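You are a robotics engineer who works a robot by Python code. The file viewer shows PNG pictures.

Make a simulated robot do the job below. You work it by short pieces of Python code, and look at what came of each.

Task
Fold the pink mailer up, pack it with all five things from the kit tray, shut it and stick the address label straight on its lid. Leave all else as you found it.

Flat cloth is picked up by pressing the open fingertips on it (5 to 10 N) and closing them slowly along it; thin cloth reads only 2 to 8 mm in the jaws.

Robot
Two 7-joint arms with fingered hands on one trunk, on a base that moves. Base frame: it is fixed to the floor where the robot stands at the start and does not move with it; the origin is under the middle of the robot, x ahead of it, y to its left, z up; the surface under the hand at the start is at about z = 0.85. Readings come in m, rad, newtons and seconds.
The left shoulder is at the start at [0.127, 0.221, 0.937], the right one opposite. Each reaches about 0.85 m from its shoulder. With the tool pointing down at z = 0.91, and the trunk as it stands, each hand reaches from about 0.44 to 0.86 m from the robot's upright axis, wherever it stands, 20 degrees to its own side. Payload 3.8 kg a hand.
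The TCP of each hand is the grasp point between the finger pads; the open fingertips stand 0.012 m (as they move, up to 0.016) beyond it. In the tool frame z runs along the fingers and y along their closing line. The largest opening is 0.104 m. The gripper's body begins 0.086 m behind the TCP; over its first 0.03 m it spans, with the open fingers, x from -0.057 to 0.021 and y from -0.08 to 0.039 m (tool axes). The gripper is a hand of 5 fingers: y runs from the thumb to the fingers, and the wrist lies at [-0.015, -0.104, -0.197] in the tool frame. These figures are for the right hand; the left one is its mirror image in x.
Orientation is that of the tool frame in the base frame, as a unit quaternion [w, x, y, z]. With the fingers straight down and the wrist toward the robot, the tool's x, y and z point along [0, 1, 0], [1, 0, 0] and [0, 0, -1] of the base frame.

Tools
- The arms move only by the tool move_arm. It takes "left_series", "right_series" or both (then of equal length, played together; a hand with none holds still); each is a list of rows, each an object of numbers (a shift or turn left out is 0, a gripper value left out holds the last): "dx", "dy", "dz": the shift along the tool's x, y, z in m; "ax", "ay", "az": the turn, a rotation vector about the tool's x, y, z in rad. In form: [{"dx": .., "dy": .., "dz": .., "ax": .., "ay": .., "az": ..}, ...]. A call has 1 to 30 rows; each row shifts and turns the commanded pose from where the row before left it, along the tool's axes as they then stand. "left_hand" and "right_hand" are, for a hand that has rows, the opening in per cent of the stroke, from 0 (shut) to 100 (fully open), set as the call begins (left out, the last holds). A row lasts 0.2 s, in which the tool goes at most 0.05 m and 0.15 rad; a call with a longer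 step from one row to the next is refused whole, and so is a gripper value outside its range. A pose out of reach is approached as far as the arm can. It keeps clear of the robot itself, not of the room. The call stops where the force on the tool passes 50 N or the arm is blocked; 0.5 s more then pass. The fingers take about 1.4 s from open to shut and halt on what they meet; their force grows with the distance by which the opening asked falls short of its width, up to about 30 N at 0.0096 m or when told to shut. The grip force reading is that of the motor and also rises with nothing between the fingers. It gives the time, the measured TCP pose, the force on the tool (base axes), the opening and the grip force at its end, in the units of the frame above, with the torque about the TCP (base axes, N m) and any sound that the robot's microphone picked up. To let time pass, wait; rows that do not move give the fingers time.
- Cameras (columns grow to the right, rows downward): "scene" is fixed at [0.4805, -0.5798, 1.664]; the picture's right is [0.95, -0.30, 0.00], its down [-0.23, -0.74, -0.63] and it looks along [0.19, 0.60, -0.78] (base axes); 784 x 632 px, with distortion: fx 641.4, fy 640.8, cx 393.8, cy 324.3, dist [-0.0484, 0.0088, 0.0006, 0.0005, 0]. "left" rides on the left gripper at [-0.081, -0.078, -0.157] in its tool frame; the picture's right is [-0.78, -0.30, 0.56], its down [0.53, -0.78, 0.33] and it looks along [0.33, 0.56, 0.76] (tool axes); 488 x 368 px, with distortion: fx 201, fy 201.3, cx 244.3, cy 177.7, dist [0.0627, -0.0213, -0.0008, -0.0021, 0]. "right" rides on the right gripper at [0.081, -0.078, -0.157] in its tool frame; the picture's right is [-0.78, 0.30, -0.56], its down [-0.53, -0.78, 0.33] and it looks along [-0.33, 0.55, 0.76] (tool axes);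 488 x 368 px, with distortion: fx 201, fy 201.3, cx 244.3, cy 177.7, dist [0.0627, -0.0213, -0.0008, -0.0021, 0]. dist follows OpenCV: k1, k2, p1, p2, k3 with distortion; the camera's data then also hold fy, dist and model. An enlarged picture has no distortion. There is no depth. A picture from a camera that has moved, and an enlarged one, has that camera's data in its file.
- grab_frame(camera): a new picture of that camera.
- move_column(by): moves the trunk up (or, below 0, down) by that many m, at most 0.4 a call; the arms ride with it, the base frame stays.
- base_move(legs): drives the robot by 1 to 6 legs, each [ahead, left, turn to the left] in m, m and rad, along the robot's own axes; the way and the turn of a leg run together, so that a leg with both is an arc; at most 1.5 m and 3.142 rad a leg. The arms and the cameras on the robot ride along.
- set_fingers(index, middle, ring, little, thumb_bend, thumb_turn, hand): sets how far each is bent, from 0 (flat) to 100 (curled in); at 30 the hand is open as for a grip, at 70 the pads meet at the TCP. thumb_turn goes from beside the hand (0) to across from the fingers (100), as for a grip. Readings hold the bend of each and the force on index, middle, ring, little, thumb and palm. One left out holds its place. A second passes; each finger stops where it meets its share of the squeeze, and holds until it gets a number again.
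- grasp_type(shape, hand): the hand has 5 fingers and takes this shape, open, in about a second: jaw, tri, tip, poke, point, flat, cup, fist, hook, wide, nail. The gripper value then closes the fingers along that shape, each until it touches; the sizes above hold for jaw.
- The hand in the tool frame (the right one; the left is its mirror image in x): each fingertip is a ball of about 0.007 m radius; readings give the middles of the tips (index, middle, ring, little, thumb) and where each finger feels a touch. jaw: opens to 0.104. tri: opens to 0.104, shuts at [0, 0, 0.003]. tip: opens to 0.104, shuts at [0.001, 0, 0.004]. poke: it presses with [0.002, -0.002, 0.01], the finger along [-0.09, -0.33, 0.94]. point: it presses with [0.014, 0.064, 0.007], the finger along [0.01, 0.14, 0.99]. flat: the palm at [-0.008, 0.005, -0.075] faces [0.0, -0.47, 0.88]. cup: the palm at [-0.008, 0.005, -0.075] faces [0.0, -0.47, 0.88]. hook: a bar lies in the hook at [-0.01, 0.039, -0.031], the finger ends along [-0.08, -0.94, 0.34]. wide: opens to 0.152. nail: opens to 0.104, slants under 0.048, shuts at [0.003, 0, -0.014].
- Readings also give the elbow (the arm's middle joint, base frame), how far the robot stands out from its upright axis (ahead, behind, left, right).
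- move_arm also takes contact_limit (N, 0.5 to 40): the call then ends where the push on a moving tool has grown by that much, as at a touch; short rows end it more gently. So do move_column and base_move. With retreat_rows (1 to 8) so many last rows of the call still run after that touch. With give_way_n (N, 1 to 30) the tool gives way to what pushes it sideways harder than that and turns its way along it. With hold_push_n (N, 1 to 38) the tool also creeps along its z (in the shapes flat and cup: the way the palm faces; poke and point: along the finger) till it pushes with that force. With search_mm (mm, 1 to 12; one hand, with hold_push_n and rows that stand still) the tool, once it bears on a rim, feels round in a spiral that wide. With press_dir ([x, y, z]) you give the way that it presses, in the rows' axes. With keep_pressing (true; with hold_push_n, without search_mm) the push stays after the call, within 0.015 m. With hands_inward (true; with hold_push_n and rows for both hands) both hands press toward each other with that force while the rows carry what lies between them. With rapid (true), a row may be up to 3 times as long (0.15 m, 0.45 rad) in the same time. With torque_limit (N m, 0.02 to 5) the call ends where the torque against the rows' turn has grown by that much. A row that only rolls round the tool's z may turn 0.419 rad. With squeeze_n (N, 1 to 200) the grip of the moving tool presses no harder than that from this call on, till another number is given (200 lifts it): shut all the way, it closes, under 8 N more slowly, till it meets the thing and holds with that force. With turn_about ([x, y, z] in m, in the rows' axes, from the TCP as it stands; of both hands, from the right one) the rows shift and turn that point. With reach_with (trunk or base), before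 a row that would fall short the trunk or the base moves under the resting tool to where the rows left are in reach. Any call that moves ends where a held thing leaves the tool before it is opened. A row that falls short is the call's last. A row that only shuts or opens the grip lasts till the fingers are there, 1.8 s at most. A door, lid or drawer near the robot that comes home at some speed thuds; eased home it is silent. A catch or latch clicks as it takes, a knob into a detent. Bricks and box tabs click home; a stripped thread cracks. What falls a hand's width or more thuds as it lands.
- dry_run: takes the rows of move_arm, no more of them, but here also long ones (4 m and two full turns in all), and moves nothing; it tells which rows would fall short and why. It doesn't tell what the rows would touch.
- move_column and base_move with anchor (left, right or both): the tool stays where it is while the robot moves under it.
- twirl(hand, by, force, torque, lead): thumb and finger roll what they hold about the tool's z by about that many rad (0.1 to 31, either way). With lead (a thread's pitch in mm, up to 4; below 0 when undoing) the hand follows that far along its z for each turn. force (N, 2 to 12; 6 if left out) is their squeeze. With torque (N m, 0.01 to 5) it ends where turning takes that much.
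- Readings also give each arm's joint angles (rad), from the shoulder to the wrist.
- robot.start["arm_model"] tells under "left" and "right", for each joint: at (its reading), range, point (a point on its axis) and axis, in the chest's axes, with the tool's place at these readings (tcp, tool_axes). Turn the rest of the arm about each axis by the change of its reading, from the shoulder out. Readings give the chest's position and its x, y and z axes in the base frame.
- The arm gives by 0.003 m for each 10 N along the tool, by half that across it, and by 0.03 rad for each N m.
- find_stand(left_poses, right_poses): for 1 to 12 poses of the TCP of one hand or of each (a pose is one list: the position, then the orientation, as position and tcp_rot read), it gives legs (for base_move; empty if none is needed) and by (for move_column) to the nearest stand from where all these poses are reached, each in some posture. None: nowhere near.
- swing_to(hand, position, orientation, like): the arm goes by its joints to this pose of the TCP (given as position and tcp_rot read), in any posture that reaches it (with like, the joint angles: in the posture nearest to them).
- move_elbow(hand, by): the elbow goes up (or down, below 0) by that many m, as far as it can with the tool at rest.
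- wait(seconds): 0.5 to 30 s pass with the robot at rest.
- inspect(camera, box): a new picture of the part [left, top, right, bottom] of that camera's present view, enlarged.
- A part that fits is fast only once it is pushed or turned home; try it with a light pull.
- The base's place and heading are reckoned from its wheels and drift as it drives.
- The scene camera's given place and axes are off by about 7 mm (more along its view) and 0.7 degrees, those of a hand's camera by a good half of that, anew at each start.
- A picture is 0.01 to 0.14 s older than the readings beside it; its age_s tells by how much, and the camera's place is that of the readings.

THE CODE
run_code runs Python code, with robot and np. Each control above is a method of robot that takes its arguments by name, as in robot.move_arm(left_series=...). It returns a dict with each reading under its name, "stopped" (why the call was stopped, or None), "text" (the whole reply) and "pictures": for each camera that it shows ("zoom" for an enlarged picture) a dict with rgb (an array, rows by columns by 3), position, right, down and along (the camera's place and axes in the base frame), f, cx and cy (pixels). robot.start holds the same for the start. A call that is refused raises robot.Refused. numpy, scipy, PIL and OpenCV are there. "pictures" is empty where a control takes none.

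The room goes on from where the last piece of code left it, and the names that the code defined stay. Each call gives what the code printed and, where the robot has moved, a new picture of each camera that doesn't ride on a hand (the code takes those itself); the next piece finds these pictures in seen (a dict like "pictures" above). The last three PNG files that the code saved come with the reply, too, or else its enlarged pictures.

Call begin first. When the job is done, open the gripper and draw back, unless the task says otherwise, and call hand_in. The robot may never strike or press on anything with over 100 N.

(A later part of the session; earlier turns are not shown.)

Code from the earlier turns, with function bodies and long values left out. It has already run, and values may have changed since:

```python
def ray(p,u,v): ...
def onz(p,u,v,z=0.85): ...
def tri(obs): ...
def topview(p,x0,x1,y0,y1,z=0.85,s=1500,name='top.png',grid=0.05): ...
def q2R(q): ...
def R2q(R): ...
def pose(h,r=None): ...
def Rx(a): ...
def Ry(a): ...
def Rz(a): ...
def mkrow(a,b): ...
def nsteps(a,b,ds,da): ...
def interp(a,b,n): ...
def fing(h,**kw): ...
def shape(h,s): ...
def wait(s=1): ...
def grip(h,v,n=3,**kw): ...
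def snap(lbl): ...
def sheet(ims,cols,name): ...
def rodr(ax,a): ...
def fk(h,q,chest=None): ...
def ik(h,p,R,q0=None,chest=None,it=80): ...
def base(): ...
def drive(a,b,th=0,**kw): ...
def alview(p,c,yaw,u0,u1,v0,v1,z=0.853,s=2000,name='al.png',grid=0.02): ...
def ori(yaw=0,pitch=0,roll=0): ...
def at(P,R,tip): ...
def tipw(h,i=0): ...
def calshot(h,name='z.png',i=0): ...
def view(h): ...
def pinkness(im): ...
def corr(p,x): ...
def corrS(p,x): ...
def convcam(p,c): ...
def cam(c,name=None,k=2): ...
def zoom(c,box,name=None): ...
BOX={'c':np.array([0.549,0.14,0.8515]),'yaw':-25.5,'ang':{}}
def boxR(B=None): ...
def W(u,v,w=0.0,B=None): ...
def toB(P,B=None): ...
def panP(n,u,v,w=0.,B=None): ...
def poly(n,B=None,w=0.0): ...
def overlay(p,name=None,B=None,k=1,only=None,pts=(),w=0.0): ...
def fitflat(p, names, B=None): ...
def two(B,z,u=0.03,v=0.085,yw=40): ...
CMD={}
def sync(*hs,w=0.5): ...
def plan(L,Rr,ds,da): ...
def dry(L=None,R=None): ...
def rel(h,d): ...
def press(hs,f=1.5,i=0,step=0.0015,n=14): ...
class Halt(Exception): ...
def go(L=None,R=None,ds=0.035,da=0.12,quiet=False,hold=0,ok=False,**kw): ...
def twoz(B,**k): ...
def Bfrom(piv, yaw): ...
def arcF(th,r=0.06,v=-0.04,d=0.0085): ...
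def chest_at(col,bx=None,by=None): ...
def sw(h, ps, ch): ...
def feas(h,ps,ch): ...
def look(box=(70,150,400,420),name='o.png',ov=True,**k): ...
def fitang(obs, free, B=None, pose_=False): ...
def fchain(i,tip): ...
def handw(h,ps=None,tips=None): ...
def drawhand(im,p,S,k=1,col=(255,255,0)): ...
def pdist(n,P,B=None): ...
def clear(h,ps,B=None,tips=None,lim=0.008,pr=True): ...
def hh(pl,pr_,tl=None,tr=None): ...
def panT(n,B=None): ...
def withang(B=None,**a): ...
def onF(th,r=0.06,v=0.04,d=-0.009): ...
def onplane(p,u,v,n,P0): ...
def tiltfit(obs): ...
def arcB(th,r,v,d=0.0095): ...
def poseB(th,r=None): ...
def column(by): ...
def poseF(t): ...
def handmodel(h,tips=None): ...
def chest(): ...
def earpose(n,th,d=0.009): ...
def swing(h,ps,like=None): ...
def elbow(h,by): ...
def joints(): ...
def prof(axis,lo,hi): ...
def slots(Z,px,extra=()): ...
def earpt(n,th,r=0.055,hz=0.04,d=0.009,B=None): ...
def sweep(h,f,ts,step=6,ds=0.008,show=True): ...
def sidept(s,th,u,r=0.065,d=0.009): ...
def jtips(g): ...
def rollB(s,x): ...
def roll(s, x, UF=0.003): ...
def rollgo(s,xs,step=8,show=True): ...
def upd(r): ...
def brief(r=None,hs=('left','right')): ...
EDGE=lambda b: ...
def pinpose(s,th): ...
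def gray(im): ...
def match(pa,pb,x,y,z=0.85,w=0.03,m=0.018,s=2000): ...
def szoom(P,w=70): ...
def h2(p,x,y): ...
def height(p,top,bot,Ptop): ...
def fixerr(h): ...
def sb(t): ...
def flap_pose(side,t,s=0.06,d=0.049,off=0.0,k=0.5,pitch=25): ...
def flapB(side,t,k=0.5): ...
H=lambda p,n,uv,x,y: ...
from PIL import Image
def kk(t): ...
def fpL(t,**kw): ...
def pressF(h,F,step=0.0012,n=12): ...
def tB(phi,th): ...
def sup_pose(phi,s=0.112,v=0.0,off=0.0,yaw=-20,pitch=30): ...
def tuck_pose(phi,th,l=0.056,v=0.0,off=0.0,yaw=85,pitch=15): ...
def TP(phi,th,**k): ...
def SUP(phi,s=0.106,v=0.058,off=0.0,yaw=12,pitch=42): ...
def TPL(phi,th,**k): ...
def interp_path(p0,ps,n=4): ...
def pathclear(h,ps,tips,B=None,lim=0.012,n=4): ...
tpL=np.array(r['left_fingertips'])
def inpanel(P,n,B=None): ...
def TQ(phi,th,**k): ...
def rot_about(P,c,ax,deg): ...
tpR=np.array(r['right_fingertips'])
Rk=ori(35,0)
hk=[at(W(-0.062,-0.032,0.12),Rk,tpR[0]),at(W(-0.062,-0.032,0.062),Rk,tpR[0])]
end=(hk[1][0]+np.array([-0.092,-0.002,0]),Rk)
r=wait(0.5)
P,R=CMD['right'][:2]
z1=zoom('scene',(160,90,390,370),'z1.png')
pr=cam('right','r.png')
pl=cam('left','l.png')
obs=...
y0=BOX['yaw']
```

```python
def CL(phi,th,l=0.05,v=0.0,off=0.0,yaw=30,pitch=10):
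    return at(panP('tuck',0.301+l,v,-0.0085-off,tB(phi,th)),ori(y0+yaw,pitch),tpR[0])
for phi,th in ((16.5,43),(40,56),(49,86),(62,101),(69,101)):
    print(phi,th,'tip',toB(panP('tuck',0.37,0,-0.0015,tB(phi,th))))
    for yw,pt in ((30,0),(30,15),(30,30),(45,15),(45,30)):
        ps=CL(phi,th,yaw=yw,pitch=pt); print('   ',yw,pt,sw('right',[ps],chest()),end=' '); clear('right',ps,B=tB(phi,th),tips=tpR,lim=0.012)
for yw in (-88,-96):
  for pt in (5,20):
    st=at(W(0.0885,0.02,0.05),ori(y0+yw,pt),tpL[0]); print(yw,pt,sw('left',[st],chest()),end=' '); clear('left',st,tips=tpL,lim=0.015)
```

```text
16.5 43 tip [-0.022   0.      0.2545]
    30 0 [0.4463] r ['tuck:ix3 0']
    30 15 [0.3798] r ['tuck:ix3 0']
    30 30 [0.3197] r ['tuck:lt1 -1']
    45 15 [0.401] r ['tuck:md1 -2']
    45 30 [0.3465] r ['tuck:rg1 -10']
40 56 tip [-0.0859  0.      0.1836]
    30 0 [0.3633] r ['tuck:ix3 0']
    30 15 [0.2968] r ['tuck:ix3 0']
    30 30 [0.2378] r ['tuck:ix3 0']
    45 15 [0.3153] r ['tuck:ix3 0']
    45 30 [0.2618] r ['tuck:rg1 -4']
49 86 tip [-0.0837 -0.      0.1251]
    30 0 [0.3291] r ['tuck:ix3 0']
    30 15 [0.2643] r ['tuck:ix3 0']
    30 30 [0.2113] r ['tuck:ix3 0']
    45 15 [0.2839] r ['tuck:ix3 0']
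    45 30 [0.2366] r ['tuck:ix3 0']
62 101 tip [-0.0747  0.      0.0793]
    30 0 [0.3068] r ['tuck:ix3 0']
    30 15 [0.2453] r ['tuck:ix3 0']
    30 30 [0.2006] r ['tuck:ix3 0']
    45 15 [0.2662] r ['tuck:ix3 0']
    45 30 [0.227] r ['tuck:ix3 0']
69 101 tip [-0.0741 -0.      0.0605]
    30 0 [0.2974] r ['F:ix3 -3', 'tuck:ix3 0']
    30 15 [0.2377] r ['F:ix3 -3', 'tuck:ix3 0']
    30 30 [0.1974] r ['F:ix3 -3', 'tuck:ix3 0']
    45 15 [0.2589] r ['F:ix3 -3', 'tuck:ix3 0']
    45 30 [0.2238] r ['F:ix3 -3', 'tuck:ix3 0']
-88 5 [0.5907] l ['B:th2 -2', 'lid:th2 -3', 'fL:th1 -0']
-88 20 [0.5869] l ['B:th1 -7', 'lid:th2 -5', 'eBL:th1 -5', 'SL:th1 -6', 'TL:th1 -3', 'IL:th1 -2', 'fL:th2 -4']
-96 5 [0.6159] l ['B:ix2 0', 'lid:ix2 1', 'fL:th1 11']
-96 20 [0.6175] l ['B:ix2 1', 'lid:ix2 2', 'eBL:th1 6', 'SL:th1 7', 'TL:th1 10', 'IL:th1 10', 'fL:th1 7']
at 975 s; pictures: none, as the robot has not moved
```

```python
for v in (0.05,0.07):
 for yw in (-88,-94):
  for pt in (5,20):
    st=at(W(0.0875,v,0.052),ori(y0+yw,pt),tpL[0]); print(v,yw,pt,sw('left',[st],chest()),end=' '); clear('left',st,tips=tpL,lim=0.015)
```

```text
0.05 -88 5 [0.5909] l ['B:th2 -2', 'lid:th2 -3', 'eBL:th2 4', 'SL:th2 5', 'TL:th2 3', 'IL:th2 3', 'fL:th2 -3']
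0.05 -88 20 [0.5889] l ['B:th2 -5', 'lid:th3 -1', 'eBL:th2 -4', 'SL:th2 -3', 'TL:th2 1', 'IL:th2 -0', 'fL:th2 1']
0.05 -94 5 [0.6096] l ['B:ix2 -1', 'lid:ix2 -1', 'eBL:th2 7', 'SL:th2 8', 'TL:th2 8', 'IL:th2 8', 'fL:th2 2']
0.05 -94 20 [0.6117] l ['B:ix2 -0', 'lid:ix2 -0', 'eBL:th2 2', 'SL:th2 3', 'TL:th2 8', 'IL:th2 6', 'fL:th2 5']
0.07 -88 5 [0.5923] l ['B:ix2 -1', 'lid:ix2 -1', 'eBL:th3 3', 'SL:th2 1', 'TL:th2 4', 'IL:th3 5', 'fL:th3 1']
0.07 -88 20 [0.5917] l ['B:ix2 -1', 'lid:ix2 -1', 'eBL:th3 -1', 'SL:th3 -0', 'TL:th3 5', 'IL:th3 5', 'fL:th3 1']
0.07 -94 5 [0.6109] l ['B:ix2 -1', 'lid:ix2 -1', 'eBL:th3 6', 'SL:th2 5', 'TL:th2 8', 'IL:th3 10', 'fL:th3 5']
0.07 -94 20 [0.6143] l ['B:ix2 -0', 'lid:ix2 -0', 'eBL:th3 4', 'SL:th3 5', 'TL:th3 9', 'IL:th3 9', 'fL:th3 5']
at 975 s; pictures: none, as the robot has not moved
```

```python
RS=ori(y0-92,12)
stp=[(np.array([0.58,0.27,1.05]),ori(-75,12)),at(W(0.10,0.15,0.10),RS,tpL[0]),at(W(0.096,0.10,0.055),RS,tpL[0]),at(W(0.091,0.072,0.052),RS,tpL[0])]
sync('left','right')
print(sw('left',stp,chest())); pathclear('left',stp,tpL,lim=0.008); dry(stp,None)
def CL2(phi,th,**k):
    a=dict(yaw=float(np.interp(phi+th,[60,100],[32,45])),pitch=float(np.interp(phi+th,[60,150],[5,14])),l=0.051); a.update(k); return CL(phi,th,**a)
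ap=[at(W(-0.10,-0.05,0.26),ori(y0+35,5),tpR[0]),at(W(-0.04,-0.01,0.285),ori(y0+32,5),tpR[0]),CL2(16.5,43,off=0.012)]
print(sw('right',ap,chest())); pathclear('right',ap,tpR,lim=0.011); dry(None,ap+[CL2(*x) for x in ((40,56),(49,86),(62,101),(68,101))]);
```

```text
[0.5706 0.6374 0.6181 0.609 ]
11 l ['B:ix2 8', 'lid:ix2 8']
12 l ['B:ix2 6', 'lid:ix2 6']
13 l ['B:ix2 5', 'lid:ix2 5']
14 l ['B:ix2 4', 'lid:ix2 4']
15 l ['B:ix2 3', 'lid:ix2 3', 'eBL:th3 6', 'SL:th3 6', 'fL:th3 7']
left hand would fall short: row 2, 3 (row 2: the arm is stretched; short by 0.024 m and 0.052 rad; another posture of the arm reaches the last pose; with reach_with the robot looks for a place from which the rows are in reach)
left fingertips at the last pose, as now bent (base frame): [[0.565, 0.279, 0.907], [0.564, 0.363, 0.948], [0.578, 0.371, 0.952], [0.589, 0.376, 0.957], [0.558, 0.312, 0.935]]
[0.3583 0.4204 0.4362]
every row is in reach
right fingertips at the last pose, as now bent (base frame): [[0.429, 0.158, 0.934], [0.414, 0.074, 0.973], [0.425, 0.064, 0.977], [0.436, 0.058, 0.982], [0.416, 0.126, 0.961]]
at 975 s; pictures: scene
```

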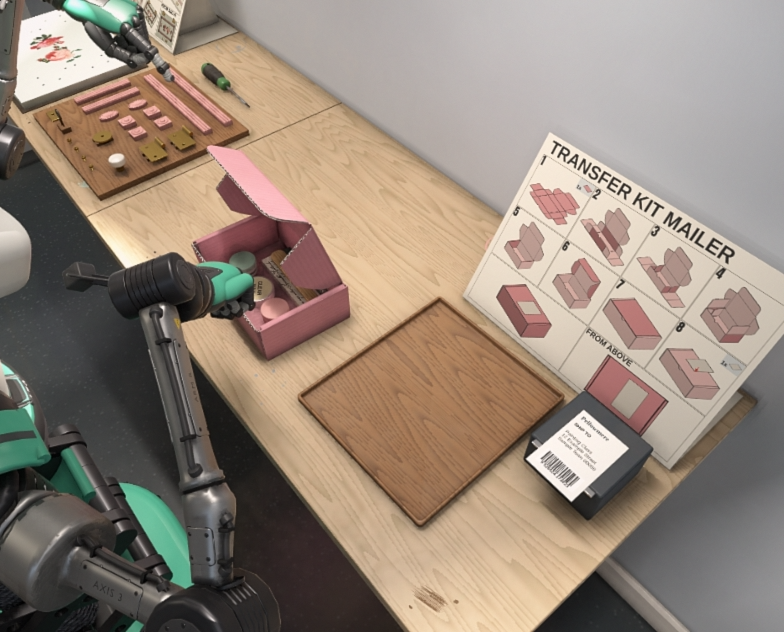

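```python
stp=[(np.array([0.57,0.27,1.04]),ori(-70,12)),at(W(0.107,0.14,0.085),ori(y0-78,12),tpL[0]),at(W(0.103,0.095,0.055),ori(y0-84,12),tpL[0]),at(W(0.091,0.072,0.052),RS,tpL[0])]
print(sw('left',stp,chest())); pathclear('left',stp,tpL,lim=0.006); d_=dry(stp,None)
if 'every row' in d_['text']:
    go(L=stp,ds=0.02,da=0.08,hold=1); print(toB(tipw('left',0)))
    go(R=ap,ds=0.02,hold=1); print(inpanel(tipw('right',0),'tuck')-[0.301,0,0]); joints()
    cam('left','l.png'); cam('right','r.png')
```

```text
[0.5469 0.5921 0.5966 0.609 ]
14 l ['B:ix2 6', 'lid:ix2 6']
15 l ['B:ix2 3', 'lid:ix2 3']
every row is in reach
left fingertips at the last pose, as now bent (base frame): [[0.566, 0.279, 0.907], [0.565, 0.363, 0.948], [0.578, 0.371, 0.952], [0.589, 0.376, 0.957], [0.558, 0.312, 0.935]]
L tip [0.6287 0.0491 0.9067] err [ 1.8 -0.8  2. ] 0.005 F [-0.3  0.1  0. ] gap 0.0278 ff [0.1, 0.0, 0.0, 0.0, 0.0, 0.0]
[0.0924 0.0702 0.0552]
R tip [ 0.5371 -0.0167  1.116 ] err [0.9 0.  2.7] 0.007 F [-0.4 -0.   0.7] gap 0.0279 ff [0.1, 0.0, 0.1, 0.1, 0.0, 0.0]
[ 0.0516 -0.0001 -0.0233]
left [1.731, 0.272, -0.702, 0.611, 1.648, -1.728, -1.312] [0.3555 0.2706 0.9883]
right [2.253, 0.658, -1.122, 1.766, 1.546, -1.587, 0.674] [ 0.3015 -0.3861  1.1122]
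at 983 s; pictures: scene, l.png, r.png
```

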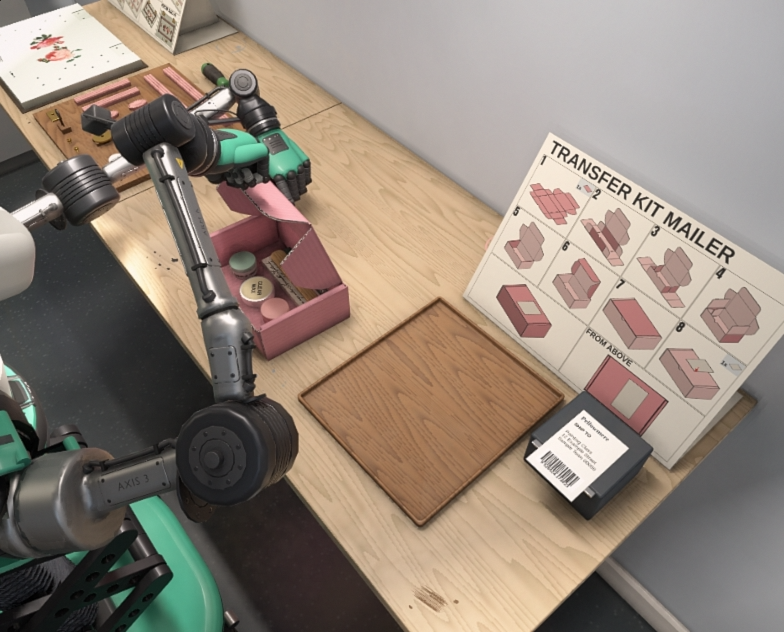

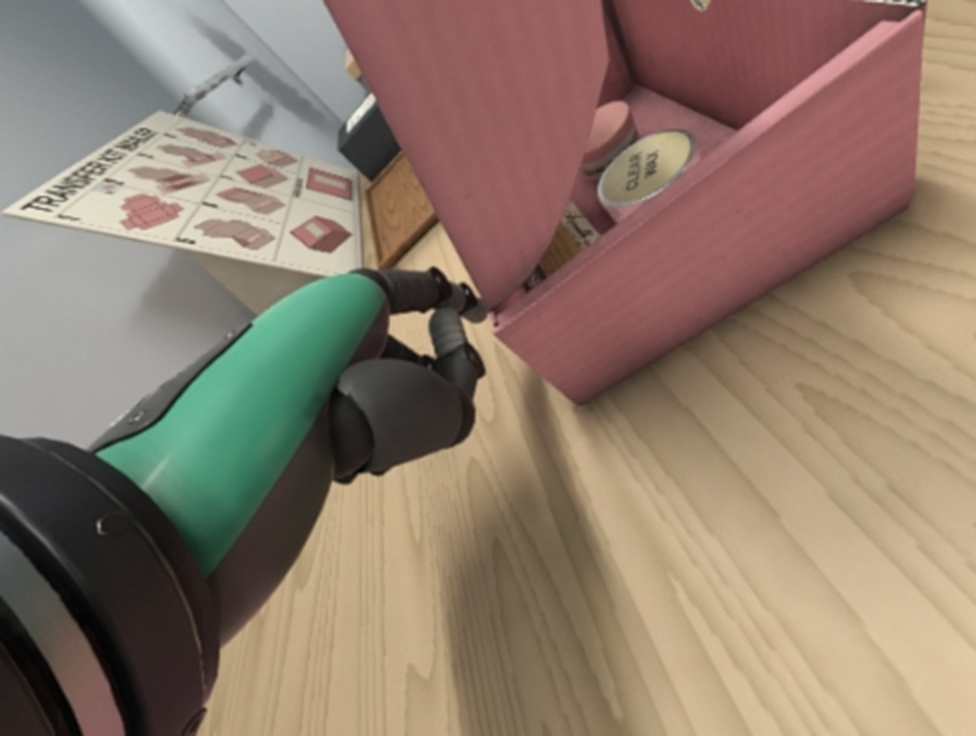

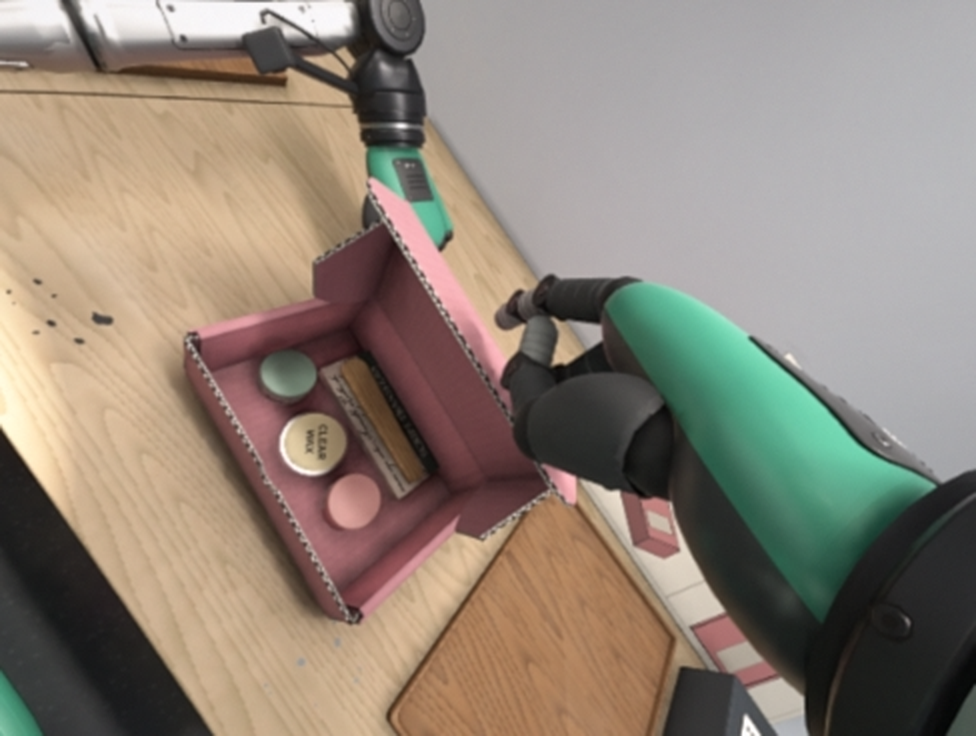

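```python
P,R=CMD['left'][:2]
go(L=(P+np.array([-0.0045,0,0]),R),ds=0.002,hold=1)
go(R=[CL2(16.5,43),CL2(23,46),CL2(30,49),CL2(40,57),CL2(45,70)],ds=0.007,da=0.05,ok=True); brief()
print(inpanel(tipw('right',0),'tuck',tB(45,70))-[0.301,0,0])
cam('left','l.png'); pr=cam('right',False); overlay(pr,'r.png',k=2,B=tB(45,70)); look((160,110,400,380),B=tB(45,70))
```

```text
L tip [0.6241 0.0489 0.9072] err [ 1.6 -0.9  2.5] 0.006 F [ 0.  -0.2  0.1] gap 0.0278 ff [0.0, 0.0, 0.0, 0.0, 0.0, 0.0]
R tip [ 0.4555 -0.0125  1.0211] err [-0.1 -0.4  2.7] 0.009 F [-2.2 -0.6  4.3] gap 0.0278 ff [3.8, 0.0, 0.0, 0.0, 0.0, 0.0]
L tip [0.6234 0.0488 0.9073] err [ 1.  -1.1  2.6] 0.005 F [-1.3  0.3  1.1] gap 0.0278 ff [0.0, 0.0, 0.1, 0.0, 0.1, 0.0]
R tip [ 0.4555 -0.0125  1.0211] err [-0.1 -0.4  2.7] 0.009 F [-2.2 -0.6  4.3] gap 0.0278 ff [3.8, 0.0, 0.0, 0.0, 0.0, 0.0]
[ 0.0507  0.0002 -0.0116]
at 988 s; pictures: scene, l.png, r.png, o.png
```

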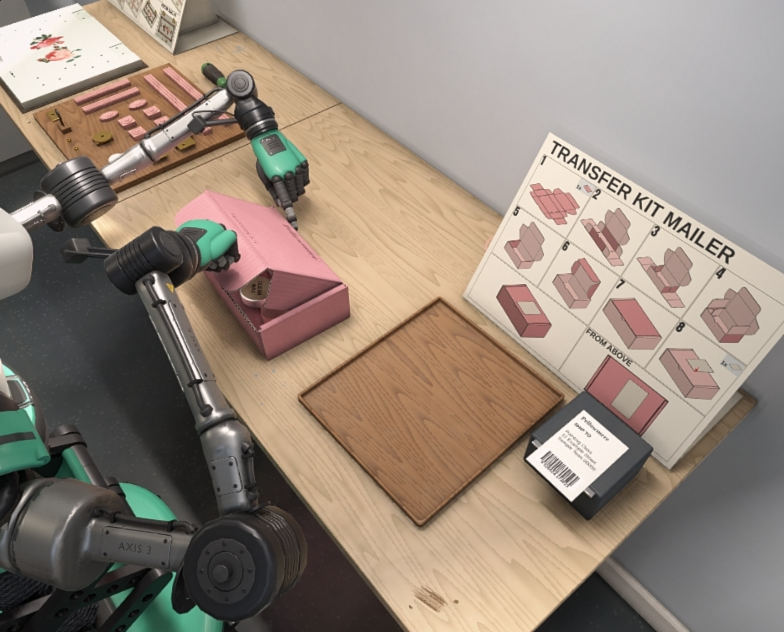

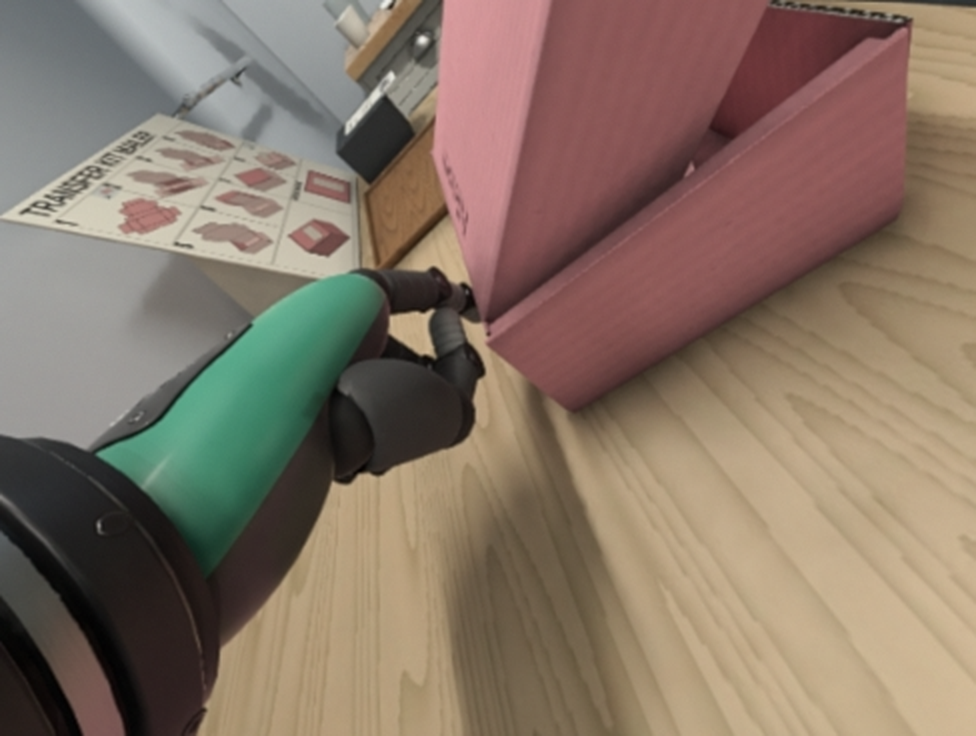

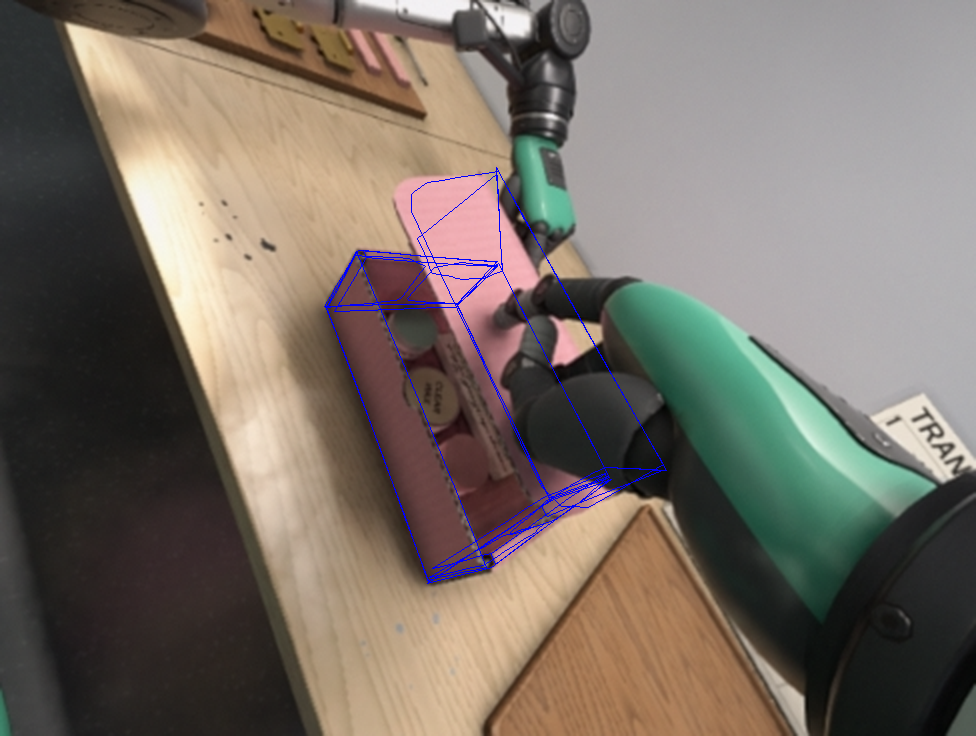

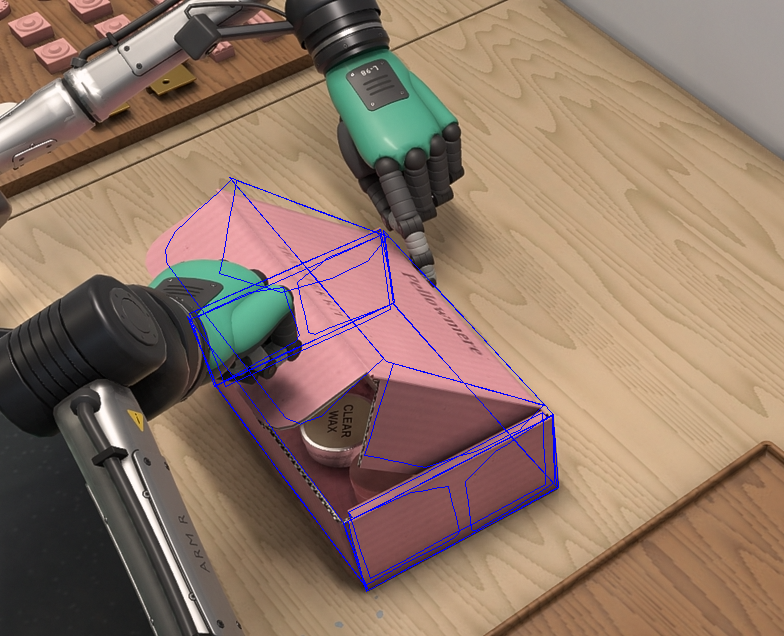

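```python
z1=zoom('scene',(165,170,375,370),'z1.png')
```

```text
at 988 s; pictures: z1.png
```

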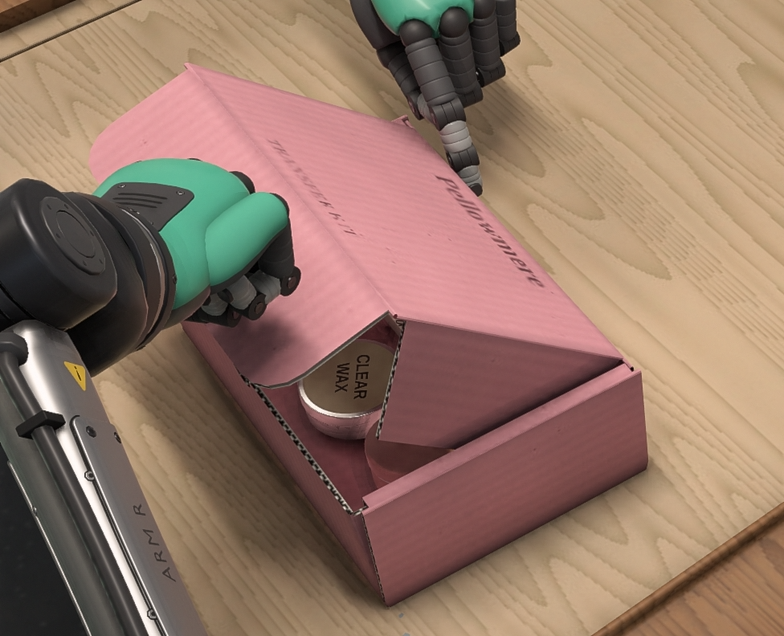

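```python
BOX['ang']['lid']=50; BOX['ang']['tuck']=62
obs=[(z1,'SR',(-0.078,-0.1935),(364,514)),(z1,'SR',(-0.078,-0.118),(389,604)),(z1,'SR',(0.078,-0.118),(646,468)),(z1,'SR',(0.078,-0.1935),(640,375)),
(z1,'lid',(0.301,-0.1068),(396,317)),(z1,'lid',(0.301,0.1068),(188,67)),(z1,'fR',(0.271,-0.174),(377,438)),(z1,'tuck',(0.37,-0.085),(245,378)),(z1,'tuck',(0.352,-0.1036),(296,382))]
fitang(obs,['lid','tuck'],pose_=True)
overlay(z1,'o.png',only=['lid','tuck','F','SR','fR'],pts=[tipw('right',0)])
print(inpanel(tipw('right',0),'tuck')-[0.301,0,0])
```

```text
{'lid': np.float64(51.9), 'tuck': np.float64(52.9)} [ 0.5326 -0.0158 -3.1377] res [-4.3 -1.2 -4.6  3.   0.1 -1.  -2.1 -4.9  1.9  2.   2.2  0.8  3.8  3.2  0.2  0.   2.4 -1.9]
[ 0.0411 -0.001  -0.0078]
at 988 s; pictures: o.png
```

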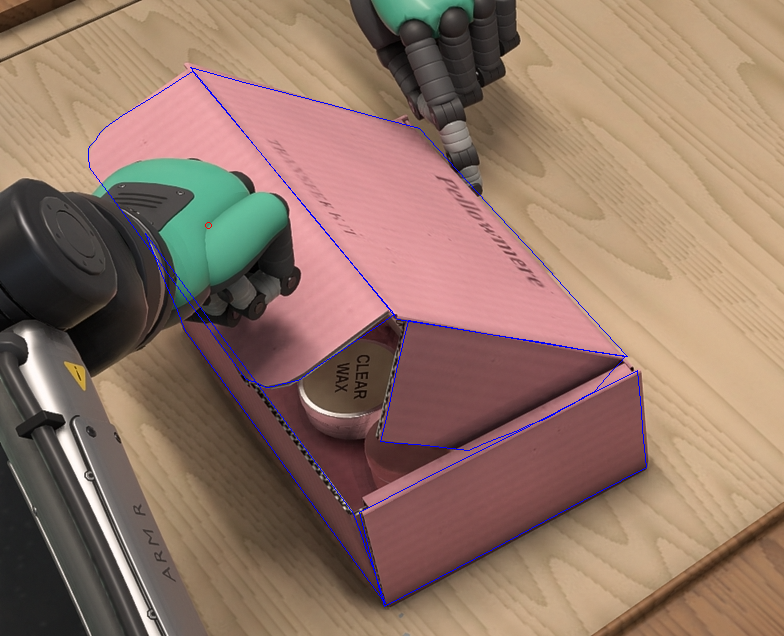

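```python
y0=BOX['yaw']
e=tipw('right',0)-(CMD['right'][0]+CMD['right'][1]@tpR[0]); print('defl',e)
def CL3(phi,th,push=0.002,**k):
    a=dict(yaw=45,pitch=float(np.interp(phi+th,[100,165],[10.5,17])),l=float(np.interp(phi+th,[103,165],[0.041,0.0365])),off=-push); a.update(k); return CL(phi,th,**a)
seq=[CL3(49.5,62),CL3(49,72),CL3(49,84),CL3(49.5,96)]
print(sw('right',seq,chest()))
go(R=seq,ds=0.005,da=0.05,ok=True); brief()
z1=zoom('scene',(165,170,375,370),'z1.png'); pr=cam('right',False); overlay(pr,'r.png',k=2,B=tB(49.5,96),only=['F','tuck','lid']); overlay(z1,'o.png',B=tB(49.5,96),only=['lid','tuck','F','SR','fR'])
```

```text
defl [-0.0011  0.0002  0.003 ]
[0.306  0.3024 0.2982 0.2948]
R tip [ 0.4699 -0.0111  0.9989] err [ 0.6 -0.5  1.6] 0.012 F [-2.5  0.9  2.3] gap 0.028 ff [3.6, 0.1, 0.1, 0.0, 0.0, 0.1]
L tip [0.6251 0.0499 0.9061] err [ 1.2 -0.9  2.7] 0.005 F [ 0.3 -0.1  0.4] gap 0.0273 ff [0.6, 0.0, 0.0, 0.0, 0.0, 0.0]
R tip [ 0.4699 -0.0111  0.9989] err [ 0.6 -0.5  1.6] 0.012 F [-2.5  0.9  2.3] gap 0.028 ff [3.6, 0.1, 0.1, 0.0, 0.0, 0.1]
at 990 s; pictures: scene, z1.png, r.png, o.png
```

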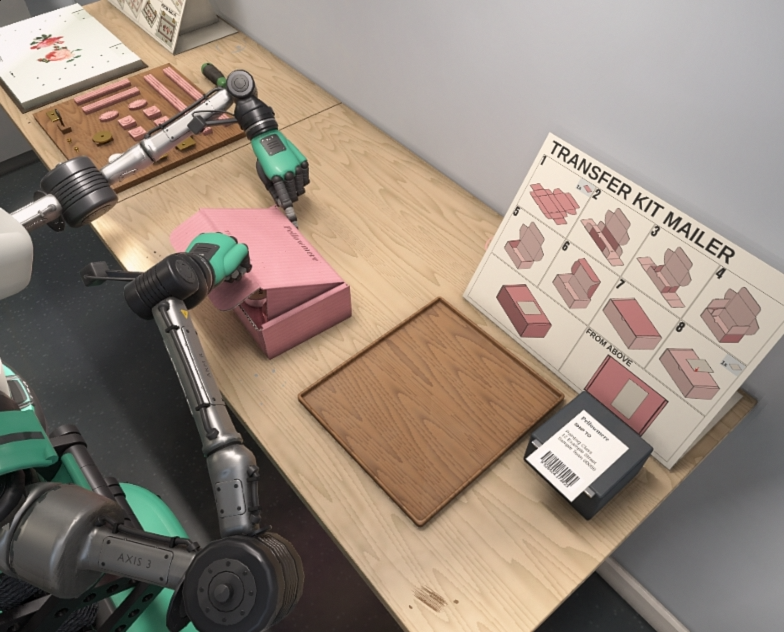

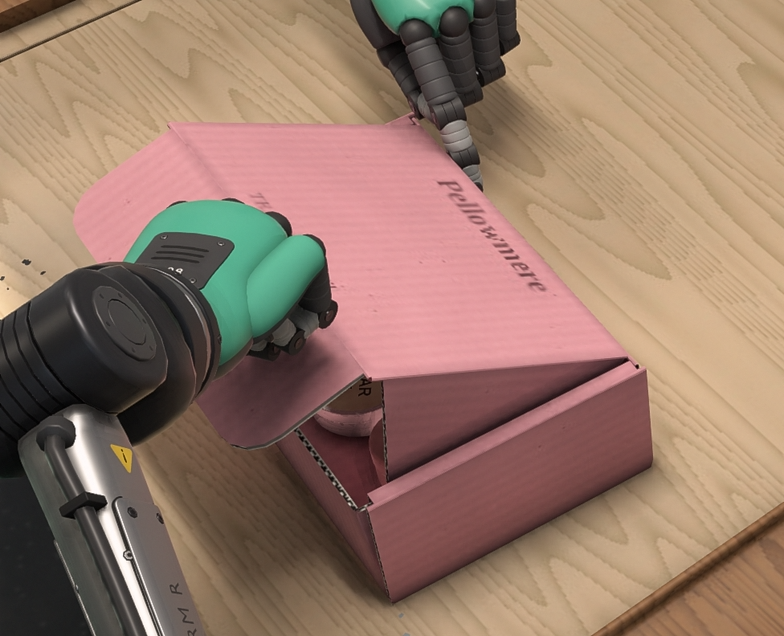

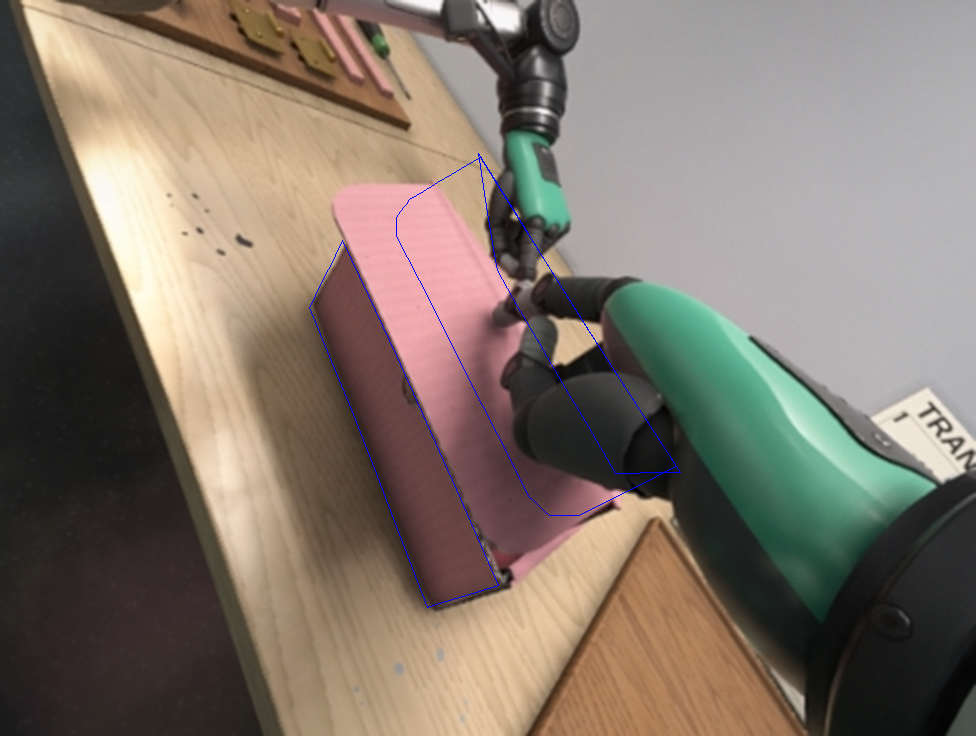

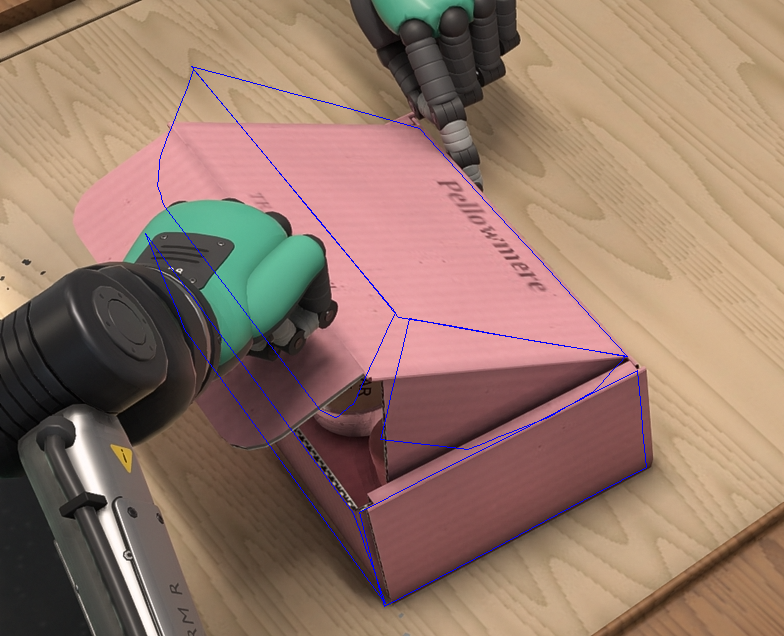

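```python
sync('right'); t=tipw('right',0); R=CMD['right'][1]
go(R=[at(t+np.array([0.0,0,0.015]),R,tpR[0]),at(t+np.array([0.005,0,0.04]),R,tpR[0]),at(t+np.array([0.005,0,0.07]),R,tpR[0]),at(t+np.array([0.0,0,0.10]),R,tpR[0])],ds=0.008); 
go(R=[at(t+np.array([-0.05,-0.03,0.10]),R,tpR[0]),at(np.array([0.415,-0.06,1.04]),ori(y0+45,8),tpR[0])],ds=0.02,hold=1); brief()
z1=zoom('scene',(160,130,380,370),'z1.png'); pr=cam('right','r.png'); pl=cam('left','l.png')
```

```text
R tip [ 0.4712 -0.0098  1.0986] err [ 0.1  1.  -1. ] 0.009 F [ 0.4  0.1 -0.5] gap 0.0276 ff [0.1, 0.1, 0.0, 0.0, 0.1, 0.1]
R tip [ 0.4163 -0.0612  1.0404] err [ 0.2 -0.3  0.5] 0.014 F [-0.6 -0.3  0.1] gap 0.0276 ff [0.1, 0.1, 0.0, 0.1, 0.0, 0.0]
L tip [0.6255 0.0499 0.9057] err [ 1.6 -0.8  2.3] 0.005 F [ 0.7 -0.1 -0.6] gap 0.0273 ff [0.3, 0.0, 0.0, 0.1, 0.1, 0.0]
R tip [ 0.4163 -0.0612  1.0404] err [ 0.2 -0.3  0.5] 0.014 F [-0.6 -0.3  0.1] gap 0.0276 ff [0.1, 0.1, 0.0, 0.1, 0.0, 0.0]
at 996 s; pictures: scene, z1.png, r.png, l.png
```

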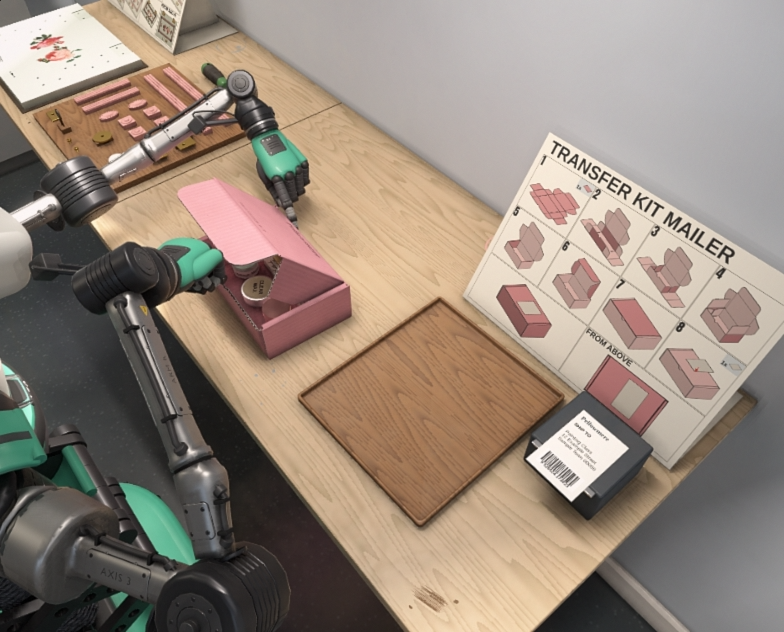

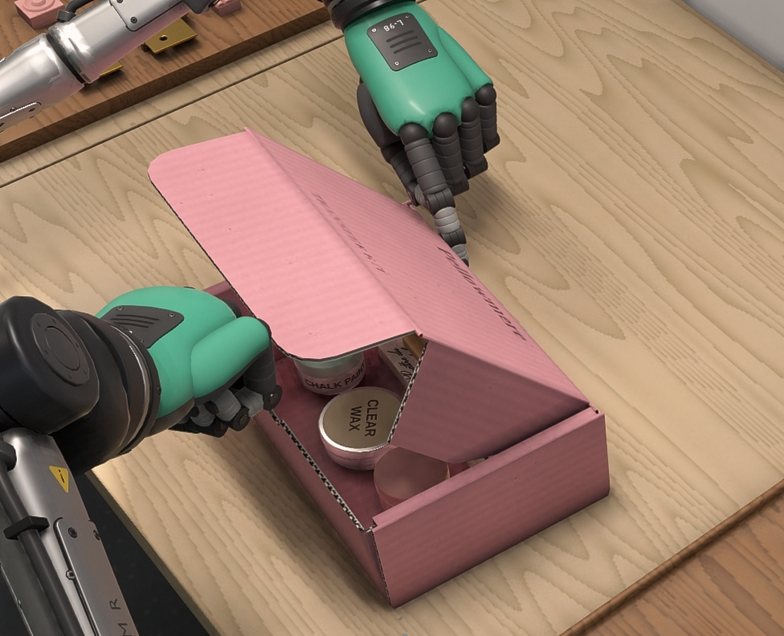

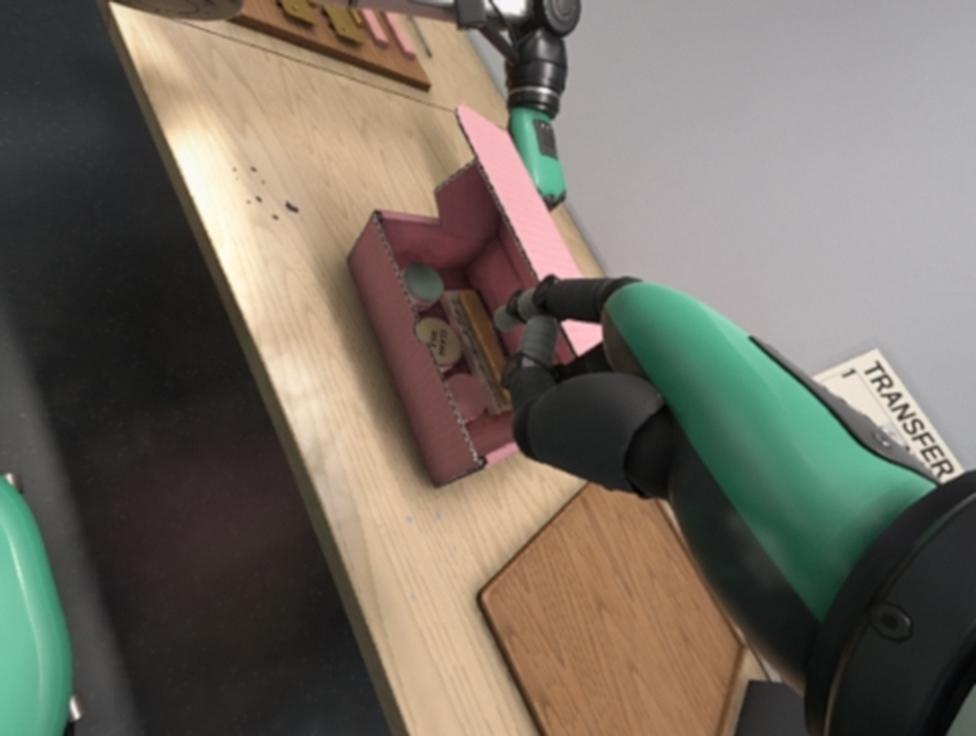

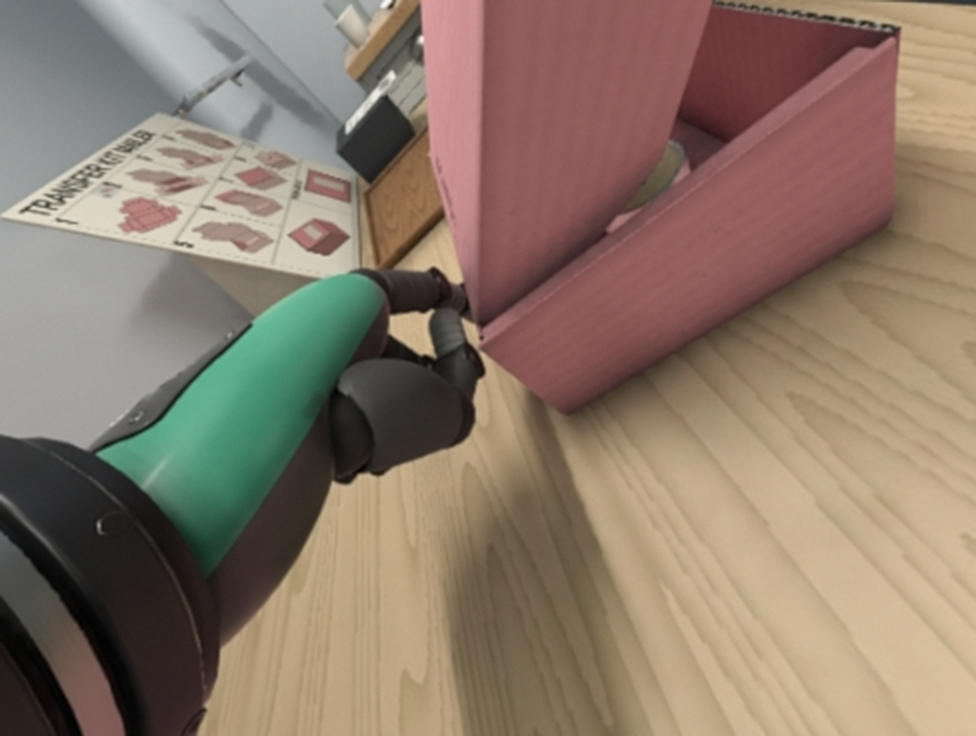

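```python
BOX['ang']['lid']=40; BOX['ang']['tuck']=42
obs=[(z1,'SR',(-0.078,-0.1935),(373,532)),(z1,'SR',(-0.078,-0.118),(395,604)),(z1,'SR',(0.078,-0.118),(608,493)),(z1,'SR',(0.078,-0.1935),(603,416)),
(z1,'lid',(0.301,-0.1068),(420,335)),(z1,'lid',(0.301,0.1068),(247,130)),(z1,'fR',(0.271,-0.174),(390,443)),(z1,'tuck',(0.37,0.085),(151,177)),(z1,'tuck',(0.37,-0.085),(282,349)),
H(pr,'F',(-0.152,0.1165),377,213),H(pr,'F',(-0.152,-0.1165),479,466),H(pr,'SR',(-0.078,-0.118),438,486),H(pr,'SL',(-0.078,0.118),349,260),H(pr,'tuck',(0.37,0.085),459,120),
H(pl,'SL',(-0.078,0.118),889,222),H(pl,'SL',(0.078,0.118),566,412)]
fitang(obs,['lid','tuck'],pose_=True); y0=BOX['yaw']
def edge3d(pa,a1,a2,pb,b1,b2):
    def pl_(p,q1,q2):
        def rr(q):
            o=ray(p,*q)
            return o[1] if isinstance(o,tuple) else o
        n=np.cross(rr(q1),rr(q2)); n/=np.linalg.norm(n); return n,n@np.array(p['position'])
    n1,d1=pl_(pa,a1,a2); n2,d2=pl_(pb,b1,b2)
    return n1,d1,n2,d2
def edge_at(E,v=0.0):
    n1,d1,n2,d2=E; vy=W(0,1,0)-W(0,0,0)
    return np.linalg.solve(np.array([n1,n2,vy]),np.array([d1,d2,vy@W(0,v,0)]))
zr=zoom('right',(200,40,320,190),'zr.png')
print(toB(panP('tuck',0.37,0,-0.0015)))
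overlay(z1,'o.png',only=['lid','tuck','F','SR','fR'])
```

```text
{'lid': np.float64(43.8), 'tuck': np.float64(37.8)} [ 0.5365 -0.0158 -3.3303] res [-2.1 -1.9 -3.9  4.5  0.8 -0.1 -0.7 -3.8  3.5  2.4  1.1  0.7  1.4  1.6 -0.3 -0.7  2.2  0.8 -1.8 -1.2  0.2 -1.8 -2.7 -0.3 -2.   0.3 -1.2 -1.4 -0.   1.  -0.5
  2.4]
[-0.0882  0.      0.2002]
at 996 s; pictures: zr.png, o.png
```

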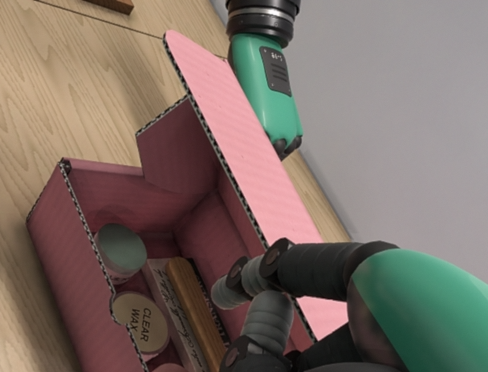

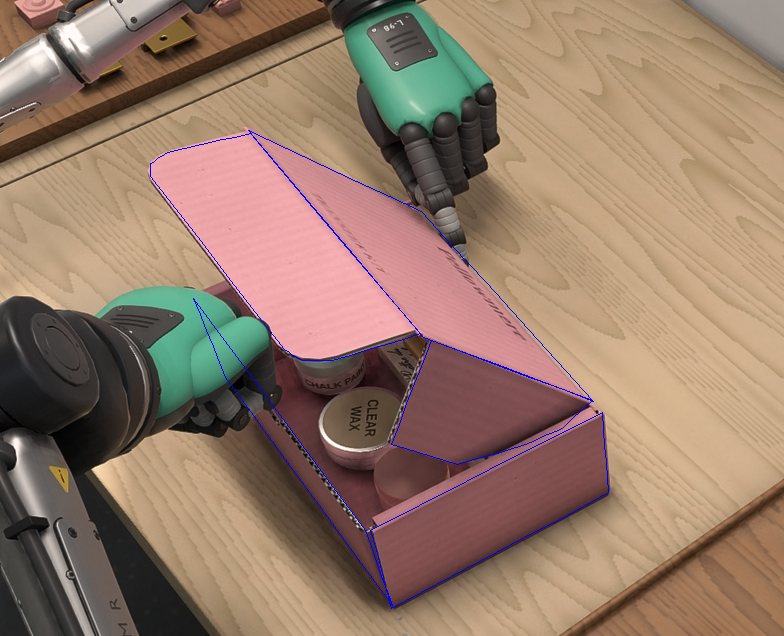

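```python
E=edge3d(z1,(154,181),(280,345),zr,(169,43),(318,341))
Pe=edge_at(E,0.0); print('edge',toB(Pe),toB(edge_at(E,0.06)),toB(edge_at(E,-0.06)))
def solve_ang(Pt):
    from scipy.optimize import least_squares
    f=lambda x:(toB(panP('tuck',0.37,0,-0.0015,tB(*x)))-toB(Pt))[[0,2]]
    return least_squares(f,[42,40]).x
a0=solve_ang(Pe); print(a0)
ux=W(1,0,0)-W(0,0,0)
def EP(phi,th,gam=55,off=0.0,yaw=35,pitch=-6,v=0.0):
    B=tB(phi,th); ab=phi+th-90
    if ab<=gam: c=panP('tuck',0.37,v,-0.0015,B)+(0.007+off)*(-ux*np.sin(np.radians(gam))+np.array([0,0,np.cos(np.radians(gam))]))
    else: c=panP('tuck',0.37-0.007*np.radians(ab-gam),v,-0.0085-off,B)
    return at(c,ori(y0+yaw,pitch),tpR[0])
for x in (tuple(a0),(48,48),(53,60),(53,80),(52,99)):
    ps=EP(*x); print(np.round(x,1),sw('right',[ps],chest()),end=' '); clear('right',ps,B=tB(*x),tips=tpR,lim=0.014)
dry(None,[EP(*a0,off=0.02)]+[EP(*x) for x in (tuple(a0),(48,48),(53,60),(53,80),(52,99))]);
```

```text
edge [-0.0893  0.      0.2016] [-0.0894  0.06    0.202 ] [-0.0892 -0.06    0.2011]
[42.7326 34.2572]
[42.7 34.3] [0.3846] r ['tuck:ix3 -1']
[48 48] [0.3558] r ['tuck:ix3 -0']
[53 60] [0.3351] r ['tuck:ix3 -0']
[53 80] [0.333] r ['tuck:ix3 -0']
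[52 99] [0.3412] r ['tuck:ix3 -0']
every row is in reach
right fingertips at the last pose, as now bent (base frame): [[0.43, 0.16, 0.961], [0.411, 0.095, 1.026], [0.42, 0.085, 1.031], [0.431, 0.077, 1.036], [0.418, 0.14, 0.998]]
at 996 s; pictures: scene
```

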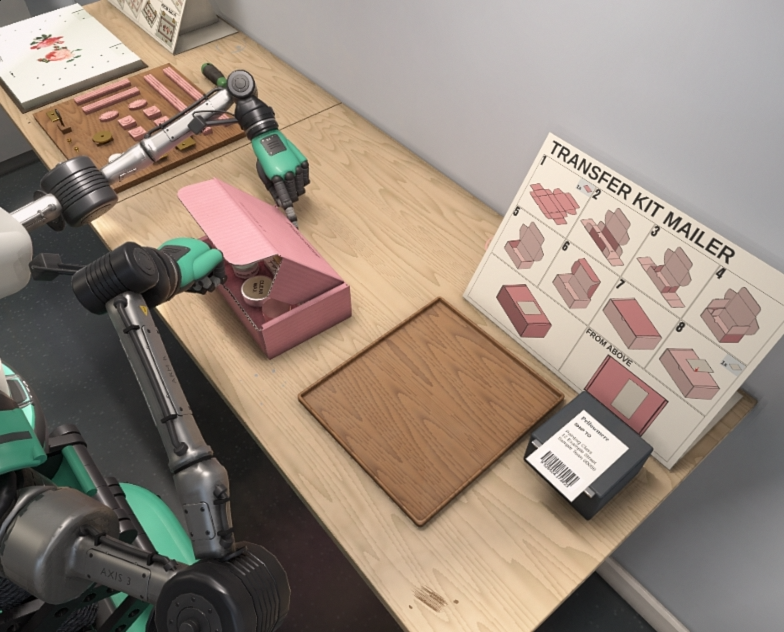

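```python
RE=ori(y0+35,-6)
def tipto(h,target,R,tip,n=2,**kw):
    k='L' if h=='left' else 'R'
    go(**{k:at(target,R,tip)},quiet=True,hold=2,**kw)
    for i in range(n):
        e=tipw(h,0)-target
        if np.linalg.norm(e)<0.0007: break
        P,R_=CMD[h][:2]; go(**{k:(P-e,R_)},quiet=True,hold=2)
    print('tip err',((tipw(h,0)-target)*1000).round(1))
g=np.radians(52); nrm=-ux*np.sin(g)+np.array([0,0,np.cos(g)])
go(R=[at(Pe+nrm*0.03,RE,tpR[0])],ds=0.02,quiet=True)
tipto('right',Pe+nrm*0.010,RE,tpR[0],ds=0.008)
zr=zoom('right',(215,120,295,190),'zr.png'); overlay(zr,'o.png',only=[],pts=[Pe,tipw('right',0),Pe+W(0,0.02,0)-W(0,0,0)])
im=Image.open('o.png'); im.resize((im.width*2,im.height*2),Image.BICUBIC).save('o.png')
```

```text
tip err [1.  0.9 0.8]
at 1000 s; pictures: scene, zr.png, o.png
```

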